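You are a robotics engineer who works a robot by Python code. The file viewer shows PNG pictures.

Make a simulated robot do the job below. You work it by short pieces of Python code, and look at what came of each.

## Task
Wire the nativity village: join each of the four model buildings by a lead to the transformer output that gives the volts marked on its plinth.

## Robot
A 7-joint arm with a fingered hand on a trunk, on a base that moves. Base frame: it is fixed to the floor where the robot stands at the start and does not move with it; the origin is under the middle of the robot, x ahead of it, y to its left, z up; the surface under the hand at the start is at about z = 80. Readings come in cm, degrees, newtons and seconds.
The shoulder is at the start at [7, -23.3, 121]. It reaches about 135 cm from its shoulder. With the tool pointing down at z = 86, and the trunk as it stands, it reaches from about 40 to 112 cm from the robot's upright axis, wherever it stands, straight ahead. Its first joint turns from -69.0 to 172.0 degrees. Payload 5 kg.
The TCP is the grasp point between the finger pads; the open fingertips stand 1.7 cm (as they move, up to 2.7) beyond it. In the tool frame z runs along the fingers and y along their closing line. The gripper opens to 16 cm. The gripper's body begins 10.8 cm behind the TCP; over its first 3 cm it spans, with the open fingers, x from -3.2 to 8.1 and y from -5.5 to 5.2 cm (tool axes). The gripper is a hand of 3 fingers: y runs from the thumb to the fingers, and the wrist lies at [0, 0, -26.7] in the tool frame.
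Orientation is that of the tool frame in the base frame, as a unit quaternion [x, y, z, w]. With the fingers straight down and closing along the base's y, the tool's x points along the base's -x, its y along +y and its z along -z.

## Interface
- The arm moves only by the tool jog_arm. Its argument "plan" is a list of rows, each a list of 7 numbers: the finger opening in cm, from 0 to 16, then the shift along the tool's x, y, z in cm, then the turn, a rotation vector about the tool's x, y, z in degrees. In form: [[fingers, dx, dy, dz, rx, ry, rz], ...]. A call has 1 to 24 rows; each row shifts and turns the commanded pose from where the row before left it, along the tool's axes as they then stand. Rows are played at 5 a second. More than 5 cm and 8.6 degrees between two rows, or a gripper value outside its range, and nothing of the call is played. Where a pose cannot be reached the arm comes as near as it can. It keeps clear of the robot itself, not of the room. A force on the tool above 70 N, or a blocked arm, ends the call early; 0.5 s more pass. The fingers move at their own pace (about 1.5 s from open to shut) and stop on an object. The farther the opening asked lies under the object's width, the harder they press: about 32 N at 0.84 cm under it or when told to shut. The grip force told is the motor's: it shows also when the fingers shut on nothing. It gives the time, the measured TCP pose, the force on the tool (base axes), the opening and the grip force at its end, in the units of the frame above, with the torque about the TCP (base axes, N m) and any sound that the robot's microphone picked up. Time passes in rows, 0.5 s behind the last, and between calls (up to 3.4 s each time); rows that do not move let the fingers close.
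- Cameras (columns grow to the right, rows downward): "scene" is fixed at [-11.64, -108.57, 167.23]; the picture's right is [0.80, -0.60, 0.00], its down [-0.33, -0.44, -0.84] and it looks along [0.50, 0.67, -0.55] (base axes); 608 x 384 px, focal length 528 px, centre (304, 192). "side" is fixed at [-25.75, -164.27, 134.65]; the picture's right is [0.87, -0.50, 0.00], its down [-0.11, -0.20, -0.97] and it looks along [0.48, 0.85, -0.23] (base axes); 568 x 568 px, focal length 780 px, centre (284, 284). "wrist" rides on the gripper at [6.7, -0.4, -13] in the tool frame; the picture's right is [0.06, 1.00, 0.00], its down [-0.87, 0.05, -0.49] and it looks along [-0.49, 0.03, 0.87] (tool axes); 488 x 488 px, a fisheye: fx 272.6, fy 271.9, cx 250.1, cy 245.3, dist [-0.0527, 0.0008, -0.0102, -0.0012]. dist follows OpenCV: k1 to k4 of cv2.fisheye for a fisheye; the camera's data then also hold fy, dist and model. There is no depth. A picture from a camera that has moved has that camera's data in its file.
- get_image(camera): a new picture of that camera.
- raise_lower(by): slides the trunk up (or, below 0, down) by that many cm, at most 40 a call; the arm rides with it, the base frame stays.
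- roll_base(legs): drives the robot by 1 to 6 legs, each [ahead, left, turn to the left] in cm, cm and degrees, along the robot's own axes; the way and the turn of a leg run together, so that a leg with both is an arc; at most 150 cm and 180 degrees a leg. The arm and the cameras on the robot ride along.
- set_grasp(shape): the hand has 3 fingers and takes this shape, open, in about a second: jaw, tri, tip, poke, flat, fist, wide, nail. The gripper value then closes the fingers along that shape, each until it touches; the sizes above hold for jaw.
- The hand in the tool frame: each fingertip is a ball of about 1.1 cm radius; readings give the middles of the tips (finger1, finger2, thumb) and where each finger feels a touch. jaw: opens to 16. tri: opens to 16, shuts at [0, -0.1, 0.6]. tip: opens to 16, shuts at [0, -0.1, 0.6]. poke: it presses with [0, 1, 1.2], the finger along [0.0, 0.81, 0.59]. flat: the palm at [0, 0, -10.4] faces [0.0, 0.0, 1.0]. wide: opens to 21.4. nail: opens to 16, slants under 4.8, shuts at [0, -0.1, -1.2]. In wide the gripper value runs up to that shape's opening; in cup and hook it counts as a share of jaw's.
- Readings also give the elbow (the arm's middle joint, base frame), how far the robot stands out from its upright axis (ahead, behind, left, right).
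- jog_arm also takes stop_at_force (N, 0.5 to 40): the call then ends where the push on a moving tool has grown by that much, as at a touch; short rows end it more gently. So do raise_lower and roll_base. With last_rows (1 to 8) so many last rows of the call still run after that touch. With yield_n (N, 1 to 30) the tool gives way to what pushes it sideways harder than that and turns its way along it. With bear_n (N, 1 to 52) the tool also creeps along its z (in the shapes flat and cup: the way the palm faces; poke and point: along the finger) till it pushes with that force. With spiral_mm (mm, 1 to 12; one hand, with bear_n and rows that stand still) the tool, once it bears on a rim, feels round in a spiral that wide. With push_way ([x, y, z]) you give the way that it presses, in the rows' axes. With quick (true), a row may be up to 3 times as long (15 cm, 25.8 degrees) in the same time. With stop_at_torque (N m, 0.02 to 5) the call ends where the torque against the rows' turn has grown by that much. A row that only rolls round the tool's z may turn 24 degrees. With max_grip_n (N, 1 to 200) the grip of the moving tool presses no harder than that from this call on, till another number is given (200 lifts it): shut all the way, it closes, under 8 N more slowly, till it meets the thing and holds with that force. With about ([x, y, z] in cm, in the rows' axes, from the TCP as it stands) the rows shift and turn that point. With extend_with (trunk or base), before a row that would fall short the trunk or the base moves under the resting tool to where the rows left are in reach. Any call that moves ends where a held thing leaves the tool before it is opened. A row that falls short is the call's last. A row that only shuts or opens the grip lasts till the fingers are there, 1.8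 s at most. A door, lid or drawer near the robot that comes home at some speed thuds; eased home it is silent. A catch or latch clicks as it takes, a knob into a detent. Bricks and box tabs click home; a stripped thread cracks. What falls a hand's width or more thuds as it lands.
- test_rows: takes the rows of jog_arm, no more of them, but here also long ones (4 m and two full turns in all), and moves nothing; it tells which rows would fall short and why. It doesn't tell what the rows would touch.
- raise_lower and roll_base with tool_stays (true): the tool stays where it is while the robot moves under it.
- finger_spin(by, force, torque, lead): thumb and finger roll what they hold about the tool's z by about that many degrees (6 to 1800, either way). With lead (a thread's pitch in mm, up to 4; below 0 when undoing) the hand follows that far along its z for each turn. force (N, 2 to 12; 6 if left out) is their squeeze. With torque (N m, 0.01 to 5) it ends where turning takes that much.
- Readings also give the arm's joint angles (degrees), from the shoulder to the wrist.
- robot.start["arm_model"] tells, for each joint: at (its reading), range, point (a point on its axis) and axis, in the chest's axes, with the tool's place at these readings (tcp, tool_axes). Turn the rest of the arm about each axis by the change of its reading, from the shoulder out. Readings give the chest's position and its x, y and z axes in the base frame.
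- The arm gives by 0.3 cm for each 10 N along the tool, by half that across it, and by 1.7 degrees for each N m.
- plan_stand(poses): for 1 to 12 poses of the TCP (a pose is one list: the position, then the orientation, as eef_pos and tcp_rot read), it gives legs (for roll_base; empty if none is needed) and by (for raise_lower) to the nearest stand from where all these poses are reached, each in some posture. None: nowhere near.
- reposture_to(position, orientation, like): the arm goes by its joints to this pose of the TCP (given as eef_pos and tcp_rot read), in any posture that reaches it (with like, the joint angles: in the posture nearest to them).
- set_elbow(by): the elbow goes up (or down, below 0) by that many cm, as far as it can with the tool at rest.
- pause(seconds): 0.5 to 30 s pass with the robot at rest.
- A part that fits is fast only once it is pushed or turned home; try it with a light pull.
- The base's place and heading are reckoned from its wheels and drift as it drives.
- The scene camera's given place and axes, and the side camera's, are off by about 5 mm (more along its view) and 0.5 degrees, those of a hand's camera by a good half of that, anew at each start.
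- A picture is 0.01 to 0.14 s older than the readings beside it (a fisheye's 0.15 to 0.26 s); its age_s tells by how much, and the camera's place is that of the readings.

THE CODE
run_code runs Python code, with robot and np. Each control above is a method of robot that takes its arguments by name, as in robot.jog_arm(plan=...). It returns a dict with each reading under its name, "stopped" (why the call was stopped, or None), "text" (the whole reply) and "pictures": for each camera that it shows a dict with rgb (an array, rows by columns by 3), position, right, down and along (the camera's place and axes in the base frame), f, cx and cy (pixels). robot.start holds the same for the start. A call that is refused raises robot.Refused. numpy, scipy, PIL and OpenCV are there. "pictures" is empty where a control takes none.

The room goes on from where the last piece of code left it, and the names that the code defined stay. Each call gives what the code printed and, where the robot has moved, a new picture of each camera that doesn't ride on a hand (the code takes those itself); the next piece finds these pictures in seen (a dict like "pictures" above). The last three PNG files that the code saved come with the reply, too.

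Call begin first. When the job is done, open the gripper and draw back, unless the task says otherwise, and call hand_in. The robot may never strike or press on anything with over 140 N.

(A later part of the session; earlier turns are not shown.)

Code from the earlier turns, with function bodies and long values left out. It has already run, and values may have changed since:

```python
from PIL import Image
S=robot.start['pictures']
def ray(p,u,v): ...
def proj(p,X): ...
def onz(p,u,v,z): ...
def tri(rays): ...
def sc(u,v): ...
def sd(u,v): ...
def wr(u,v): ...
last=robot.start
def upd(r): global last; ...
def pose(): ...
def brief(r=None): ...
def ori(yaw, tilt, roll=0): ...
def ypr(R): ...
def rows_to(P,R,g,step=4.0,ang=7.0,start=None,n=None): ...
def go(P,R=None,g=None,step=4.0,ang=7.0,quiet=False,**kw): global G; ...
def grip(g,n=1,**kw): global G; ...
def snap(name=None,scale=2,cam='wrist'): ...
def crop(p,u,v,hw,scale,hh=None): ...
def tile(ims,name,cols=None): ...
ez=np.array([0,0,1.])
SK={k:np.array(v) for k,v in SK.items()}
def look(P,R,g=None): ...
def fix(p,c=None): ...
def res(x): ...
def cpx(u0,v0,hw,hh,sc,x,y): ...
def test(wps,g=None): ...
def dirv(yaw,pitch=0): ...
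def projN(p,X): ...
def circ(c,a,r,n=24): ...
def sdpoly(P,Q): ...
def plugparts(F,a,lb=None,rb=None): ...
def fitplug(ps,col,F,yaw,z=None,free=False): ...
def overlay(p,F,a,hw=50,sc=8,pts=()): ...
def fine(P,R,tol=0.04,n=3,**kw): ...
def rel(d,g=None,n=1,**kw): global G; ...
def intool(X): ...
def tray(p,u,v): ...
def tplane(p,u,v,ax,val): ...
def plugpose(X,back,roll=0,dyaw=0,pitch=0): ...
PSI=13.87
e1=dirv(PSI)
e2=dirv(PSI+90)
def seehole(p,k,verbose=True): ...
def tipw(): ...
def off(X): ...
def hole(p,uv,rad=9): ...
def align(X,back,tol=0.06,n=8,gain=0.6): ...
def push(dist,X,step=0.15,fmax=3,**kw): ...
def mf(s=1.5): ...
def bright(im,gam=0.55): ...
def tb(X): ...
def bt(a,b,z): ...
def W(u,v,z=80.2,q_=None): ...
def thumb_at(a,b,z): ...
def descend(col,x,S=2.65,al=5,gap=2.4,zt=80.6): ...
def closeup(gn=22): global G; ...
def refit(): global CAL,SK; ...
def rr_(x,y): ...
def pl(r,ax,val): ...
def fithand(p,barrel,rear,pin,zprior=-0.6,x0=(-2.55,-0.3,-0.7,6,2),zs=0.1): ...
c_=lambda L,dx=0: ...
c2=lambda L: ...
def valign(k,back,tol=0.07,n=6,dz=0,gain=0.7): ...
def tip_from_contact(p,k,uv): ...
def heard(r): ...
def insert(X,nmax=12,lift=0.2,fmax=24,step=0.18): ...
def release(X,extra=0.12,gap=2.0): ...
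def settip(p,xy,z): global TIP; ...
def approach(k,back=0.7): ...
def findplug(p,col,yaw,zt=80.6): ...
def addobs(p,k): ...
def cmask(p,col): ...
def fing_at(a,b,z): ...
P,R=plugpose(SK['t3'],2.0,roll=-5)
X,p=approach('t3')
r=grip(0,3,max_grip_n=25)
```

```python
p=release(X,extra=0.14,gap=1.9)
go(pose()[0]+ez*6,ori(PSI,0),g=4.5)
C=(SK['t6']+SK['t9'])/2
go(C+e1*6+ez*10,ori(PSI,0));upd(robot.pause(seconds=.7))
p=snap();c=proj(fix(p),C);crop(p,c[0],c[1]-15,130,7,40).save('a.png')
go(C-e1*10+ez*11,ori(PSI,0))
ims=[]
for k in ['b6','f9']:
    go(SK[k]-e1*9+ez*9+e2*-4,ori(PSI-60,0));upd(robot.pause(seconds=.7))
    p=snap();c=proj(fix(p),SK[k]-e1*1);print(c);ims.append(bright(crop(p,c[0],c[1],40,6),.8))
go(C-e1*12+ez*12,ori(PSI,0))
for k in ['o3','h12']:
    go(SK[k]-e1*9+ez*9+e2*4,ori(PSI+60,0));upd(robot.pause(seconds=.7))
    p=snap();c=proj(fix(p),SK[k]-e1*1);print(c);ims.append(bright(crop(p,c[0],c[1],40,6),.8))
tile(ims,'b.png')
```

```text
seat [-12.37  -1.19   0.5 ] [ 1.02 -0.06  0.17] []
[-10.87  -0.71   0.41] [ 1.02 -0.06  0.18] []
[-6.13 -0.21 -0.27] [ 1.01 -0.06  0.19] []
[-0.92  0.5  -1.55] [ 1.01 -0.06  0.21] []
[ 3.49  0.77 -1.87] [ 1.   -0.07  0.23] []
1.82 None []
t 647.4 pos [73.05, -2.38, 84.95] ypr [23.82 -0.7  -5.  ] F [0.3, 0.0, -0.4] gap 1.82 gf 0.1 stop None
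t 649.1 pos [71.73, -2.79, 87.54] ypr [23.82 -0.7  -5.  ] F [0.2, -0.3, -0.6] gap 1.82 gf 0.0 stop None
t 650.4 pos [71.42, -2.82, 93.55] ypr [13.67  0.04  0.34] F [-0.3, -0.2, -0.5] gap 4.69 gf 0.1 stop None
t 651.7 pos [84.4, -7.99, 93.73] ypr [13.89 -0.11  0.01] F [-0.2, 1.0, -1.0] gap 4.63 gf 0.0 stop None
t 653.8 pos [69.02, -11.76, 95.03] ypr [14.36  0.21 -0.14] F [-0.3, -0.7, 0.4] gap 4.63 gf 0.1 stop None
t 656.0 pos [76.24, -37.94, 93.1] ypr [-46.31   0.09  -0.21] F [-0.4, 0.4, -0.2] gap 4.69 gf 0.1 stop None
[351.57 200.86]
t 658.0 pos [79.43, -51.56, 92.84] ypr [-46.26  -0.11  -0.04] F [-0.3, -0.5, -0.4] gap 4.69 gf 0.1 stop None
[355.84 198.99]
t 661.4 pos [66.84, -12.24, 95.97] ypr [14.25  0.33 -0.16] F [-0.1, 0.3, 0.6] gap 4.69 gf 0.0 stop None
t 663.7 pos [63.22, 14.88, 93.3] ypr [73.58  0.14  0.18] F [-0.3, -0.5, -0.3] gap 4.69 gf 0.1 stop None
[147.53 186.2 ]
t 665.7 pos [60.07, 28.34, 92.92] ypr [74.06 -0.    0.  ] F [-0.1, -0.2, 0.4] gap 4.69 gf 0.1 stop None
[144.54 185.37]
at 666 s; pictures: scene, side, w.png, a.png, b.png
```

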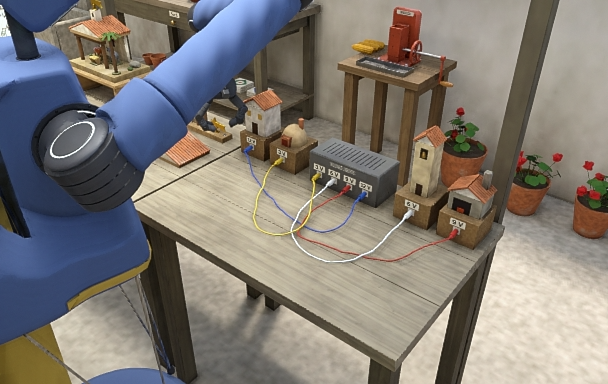

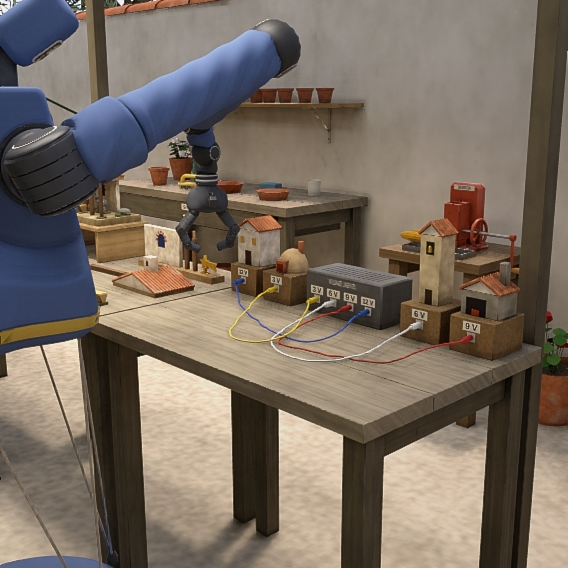

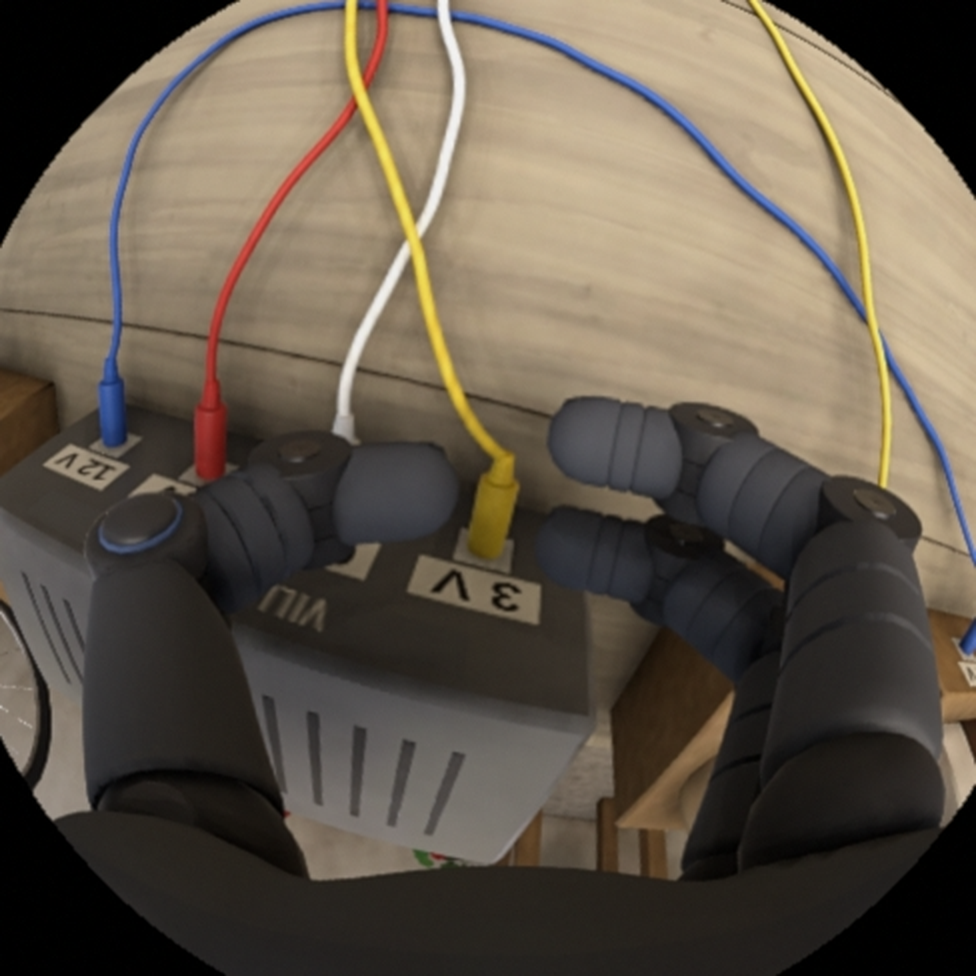

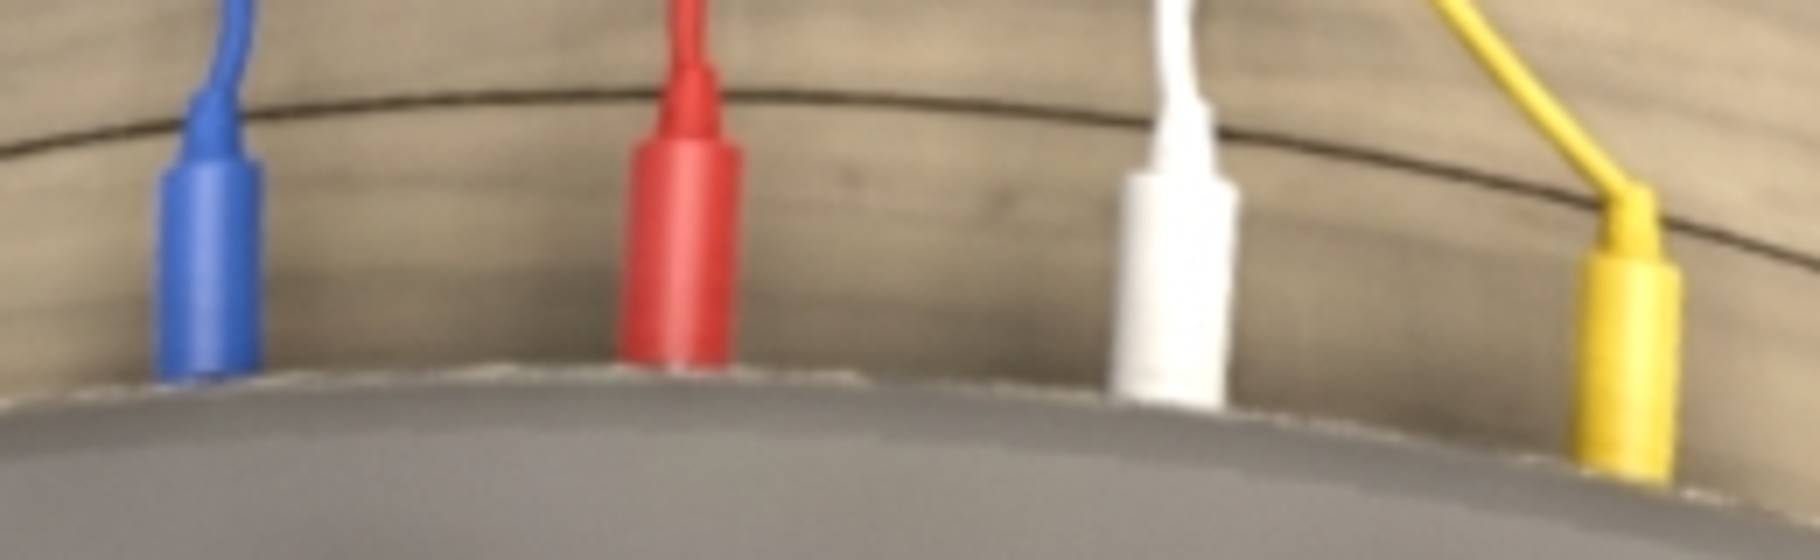

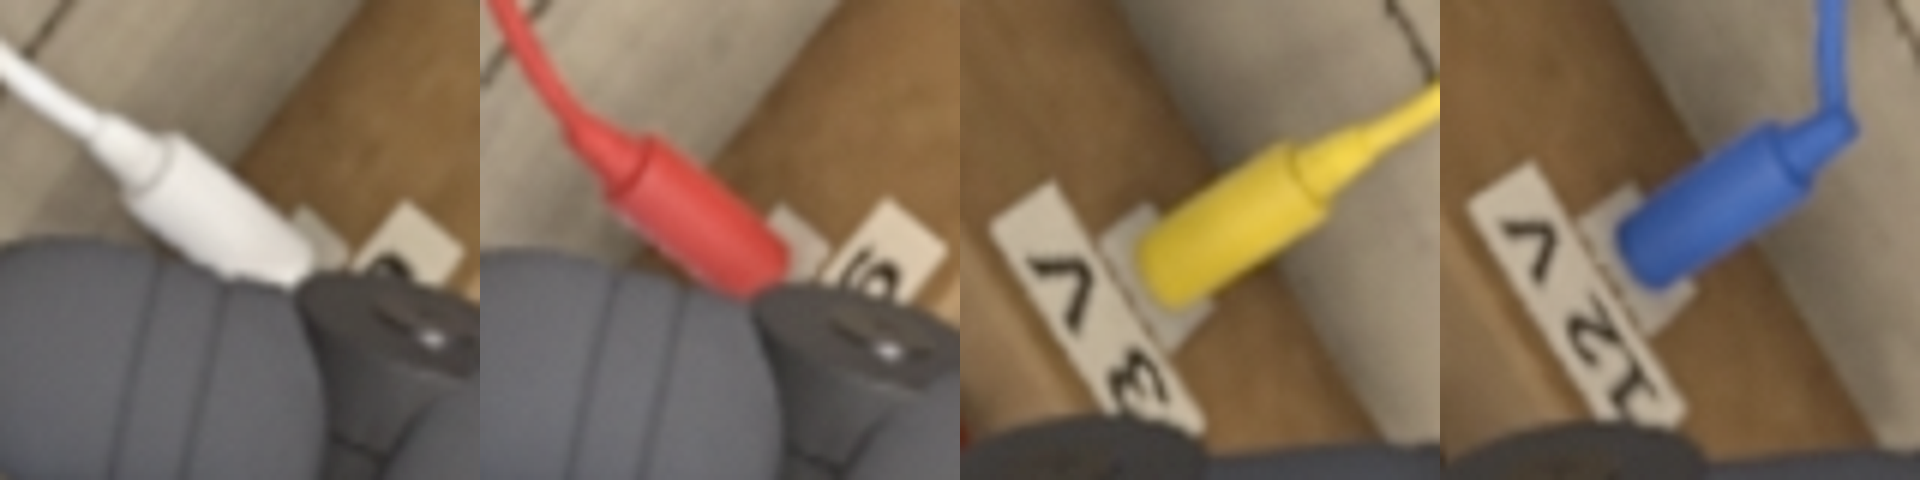

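```python
go(pose()[0]-e1*5+ez*10,ori(40,0))
go([60,0,112],ori(PSI,0))
upd(robot.set_grasp(shape='jaw'));grip(16,2)
r=upd(robot.pause(seconds=8));print(heard(r),r['finger_gap'],r['eef_pos'],r['robot x, y, heading'])
p=snap('w.png');q=snap(cam='side')
A=Image.fromarray(S['side']['rgb'][200:440,110:550]).resize((1320,720),Image.LANCZOS);B=Image.fromarray(q['rgb'][200:440,110:550]).resize((1320,720),Image.LANCZOS)
tile([A,B],'a.png',1)
```

```text
t 667.9 pos [55.15, 27.04, 102.85] ypr [39.77  0.04  0.11] F [0.7, 0.9, -0.5] gap 4.69 gf 0.0 stop None
t 670.0 pos [60.1, 0.07, 112.03] ypr [14.36 -0.01 -0.11] F [1.2, -0.1, 0.7] gap 4.69 gf 0.1 stop None
[] 15.92 [60.08, -0.0, 112.19] [0.1, 0.1, 0.2]
at 679 s; pictures: scene, side, w.png, a.png
```

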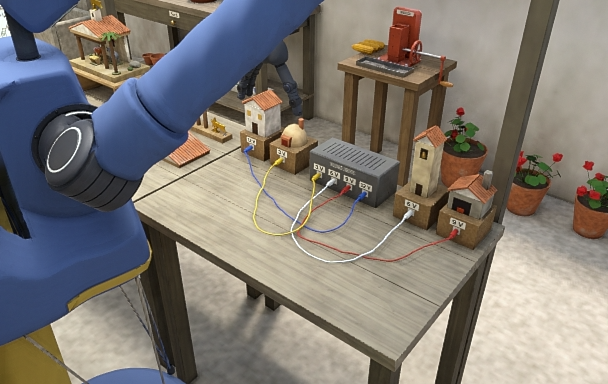

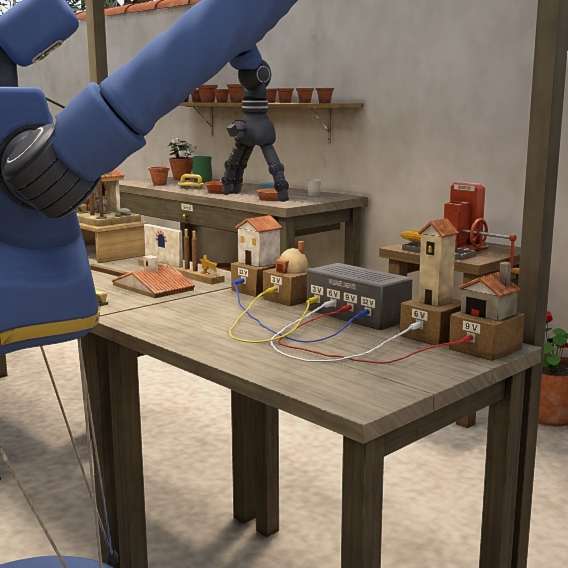

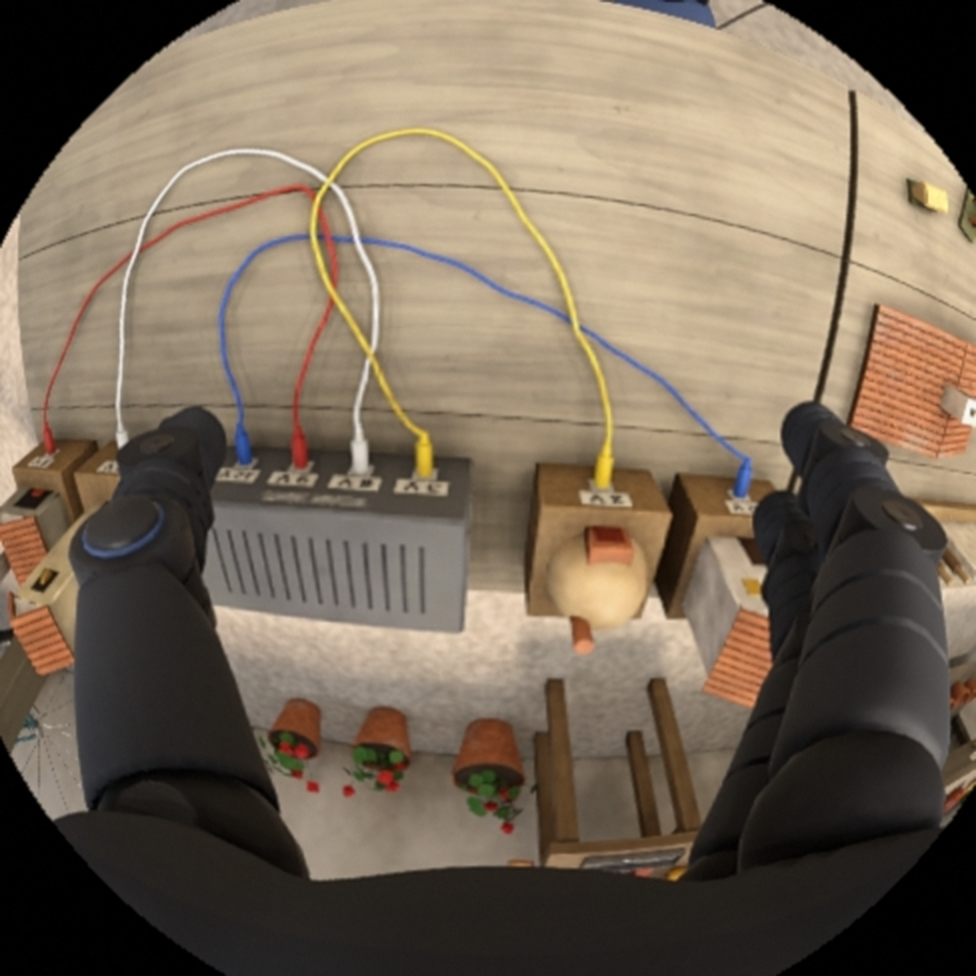

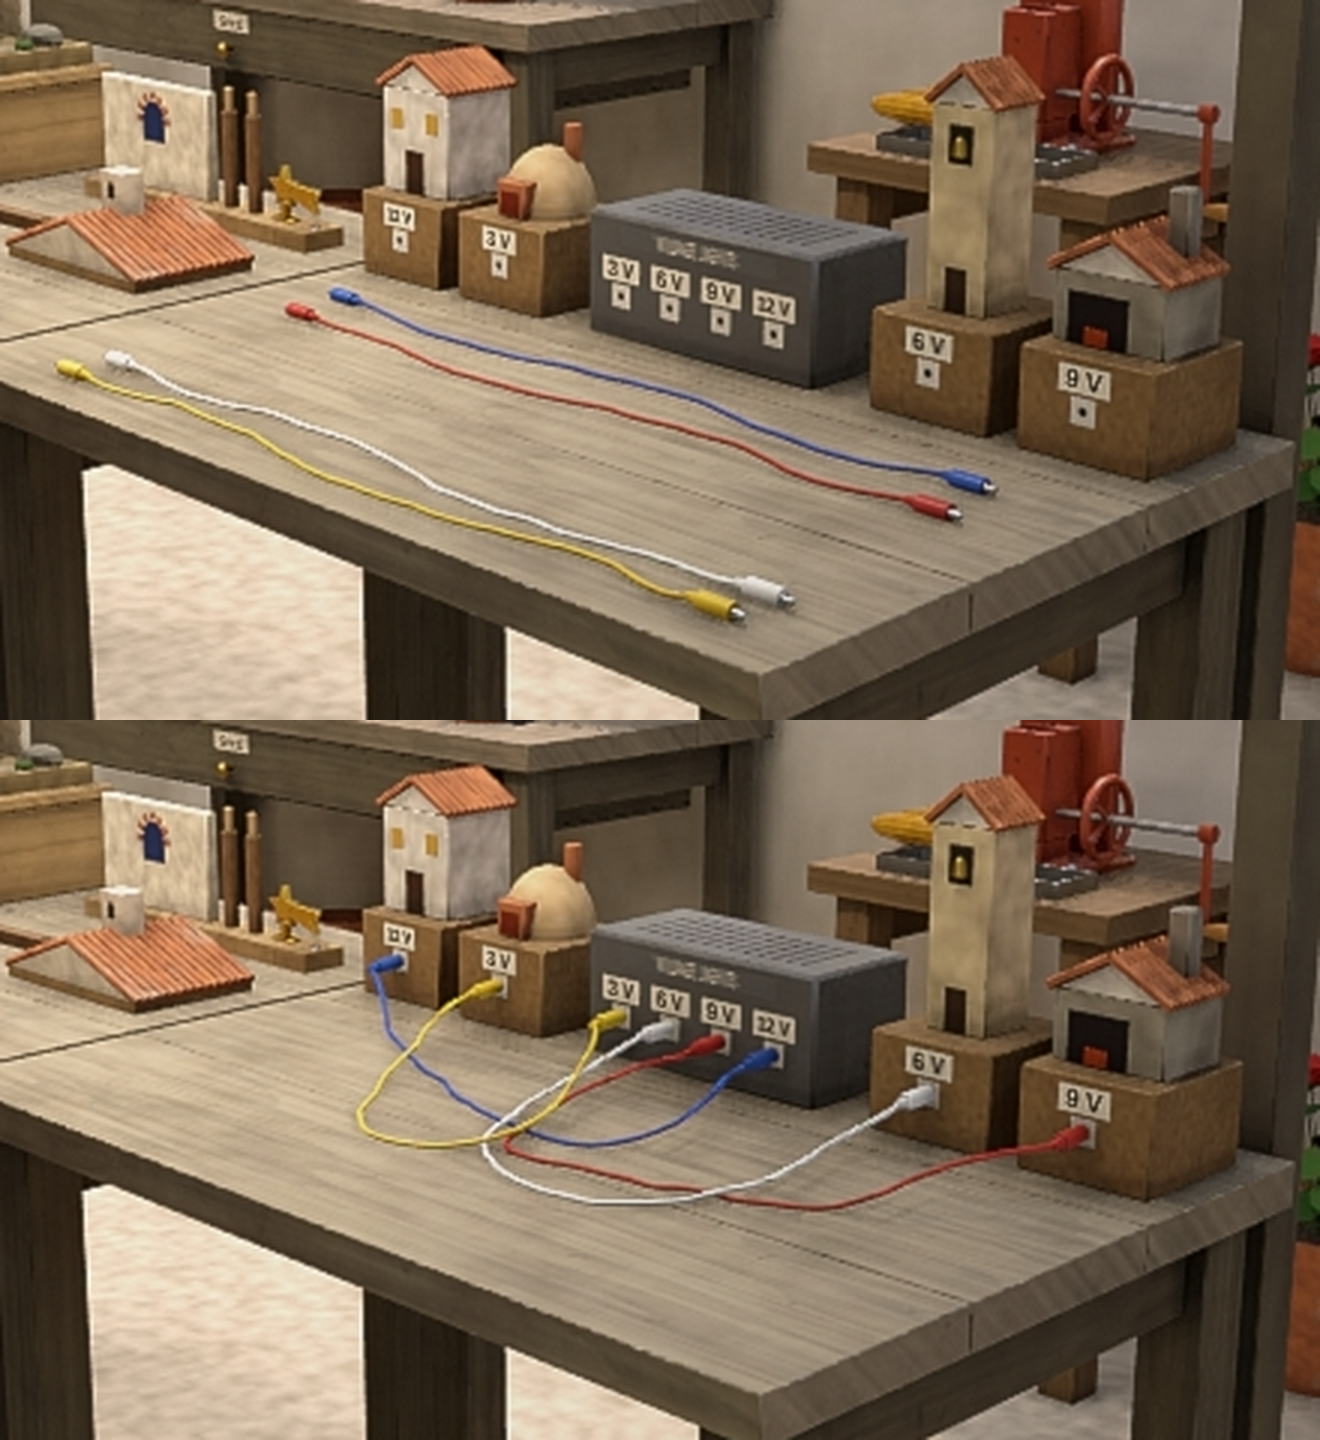

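Request:
hand_in()

```text
Handed in.
```

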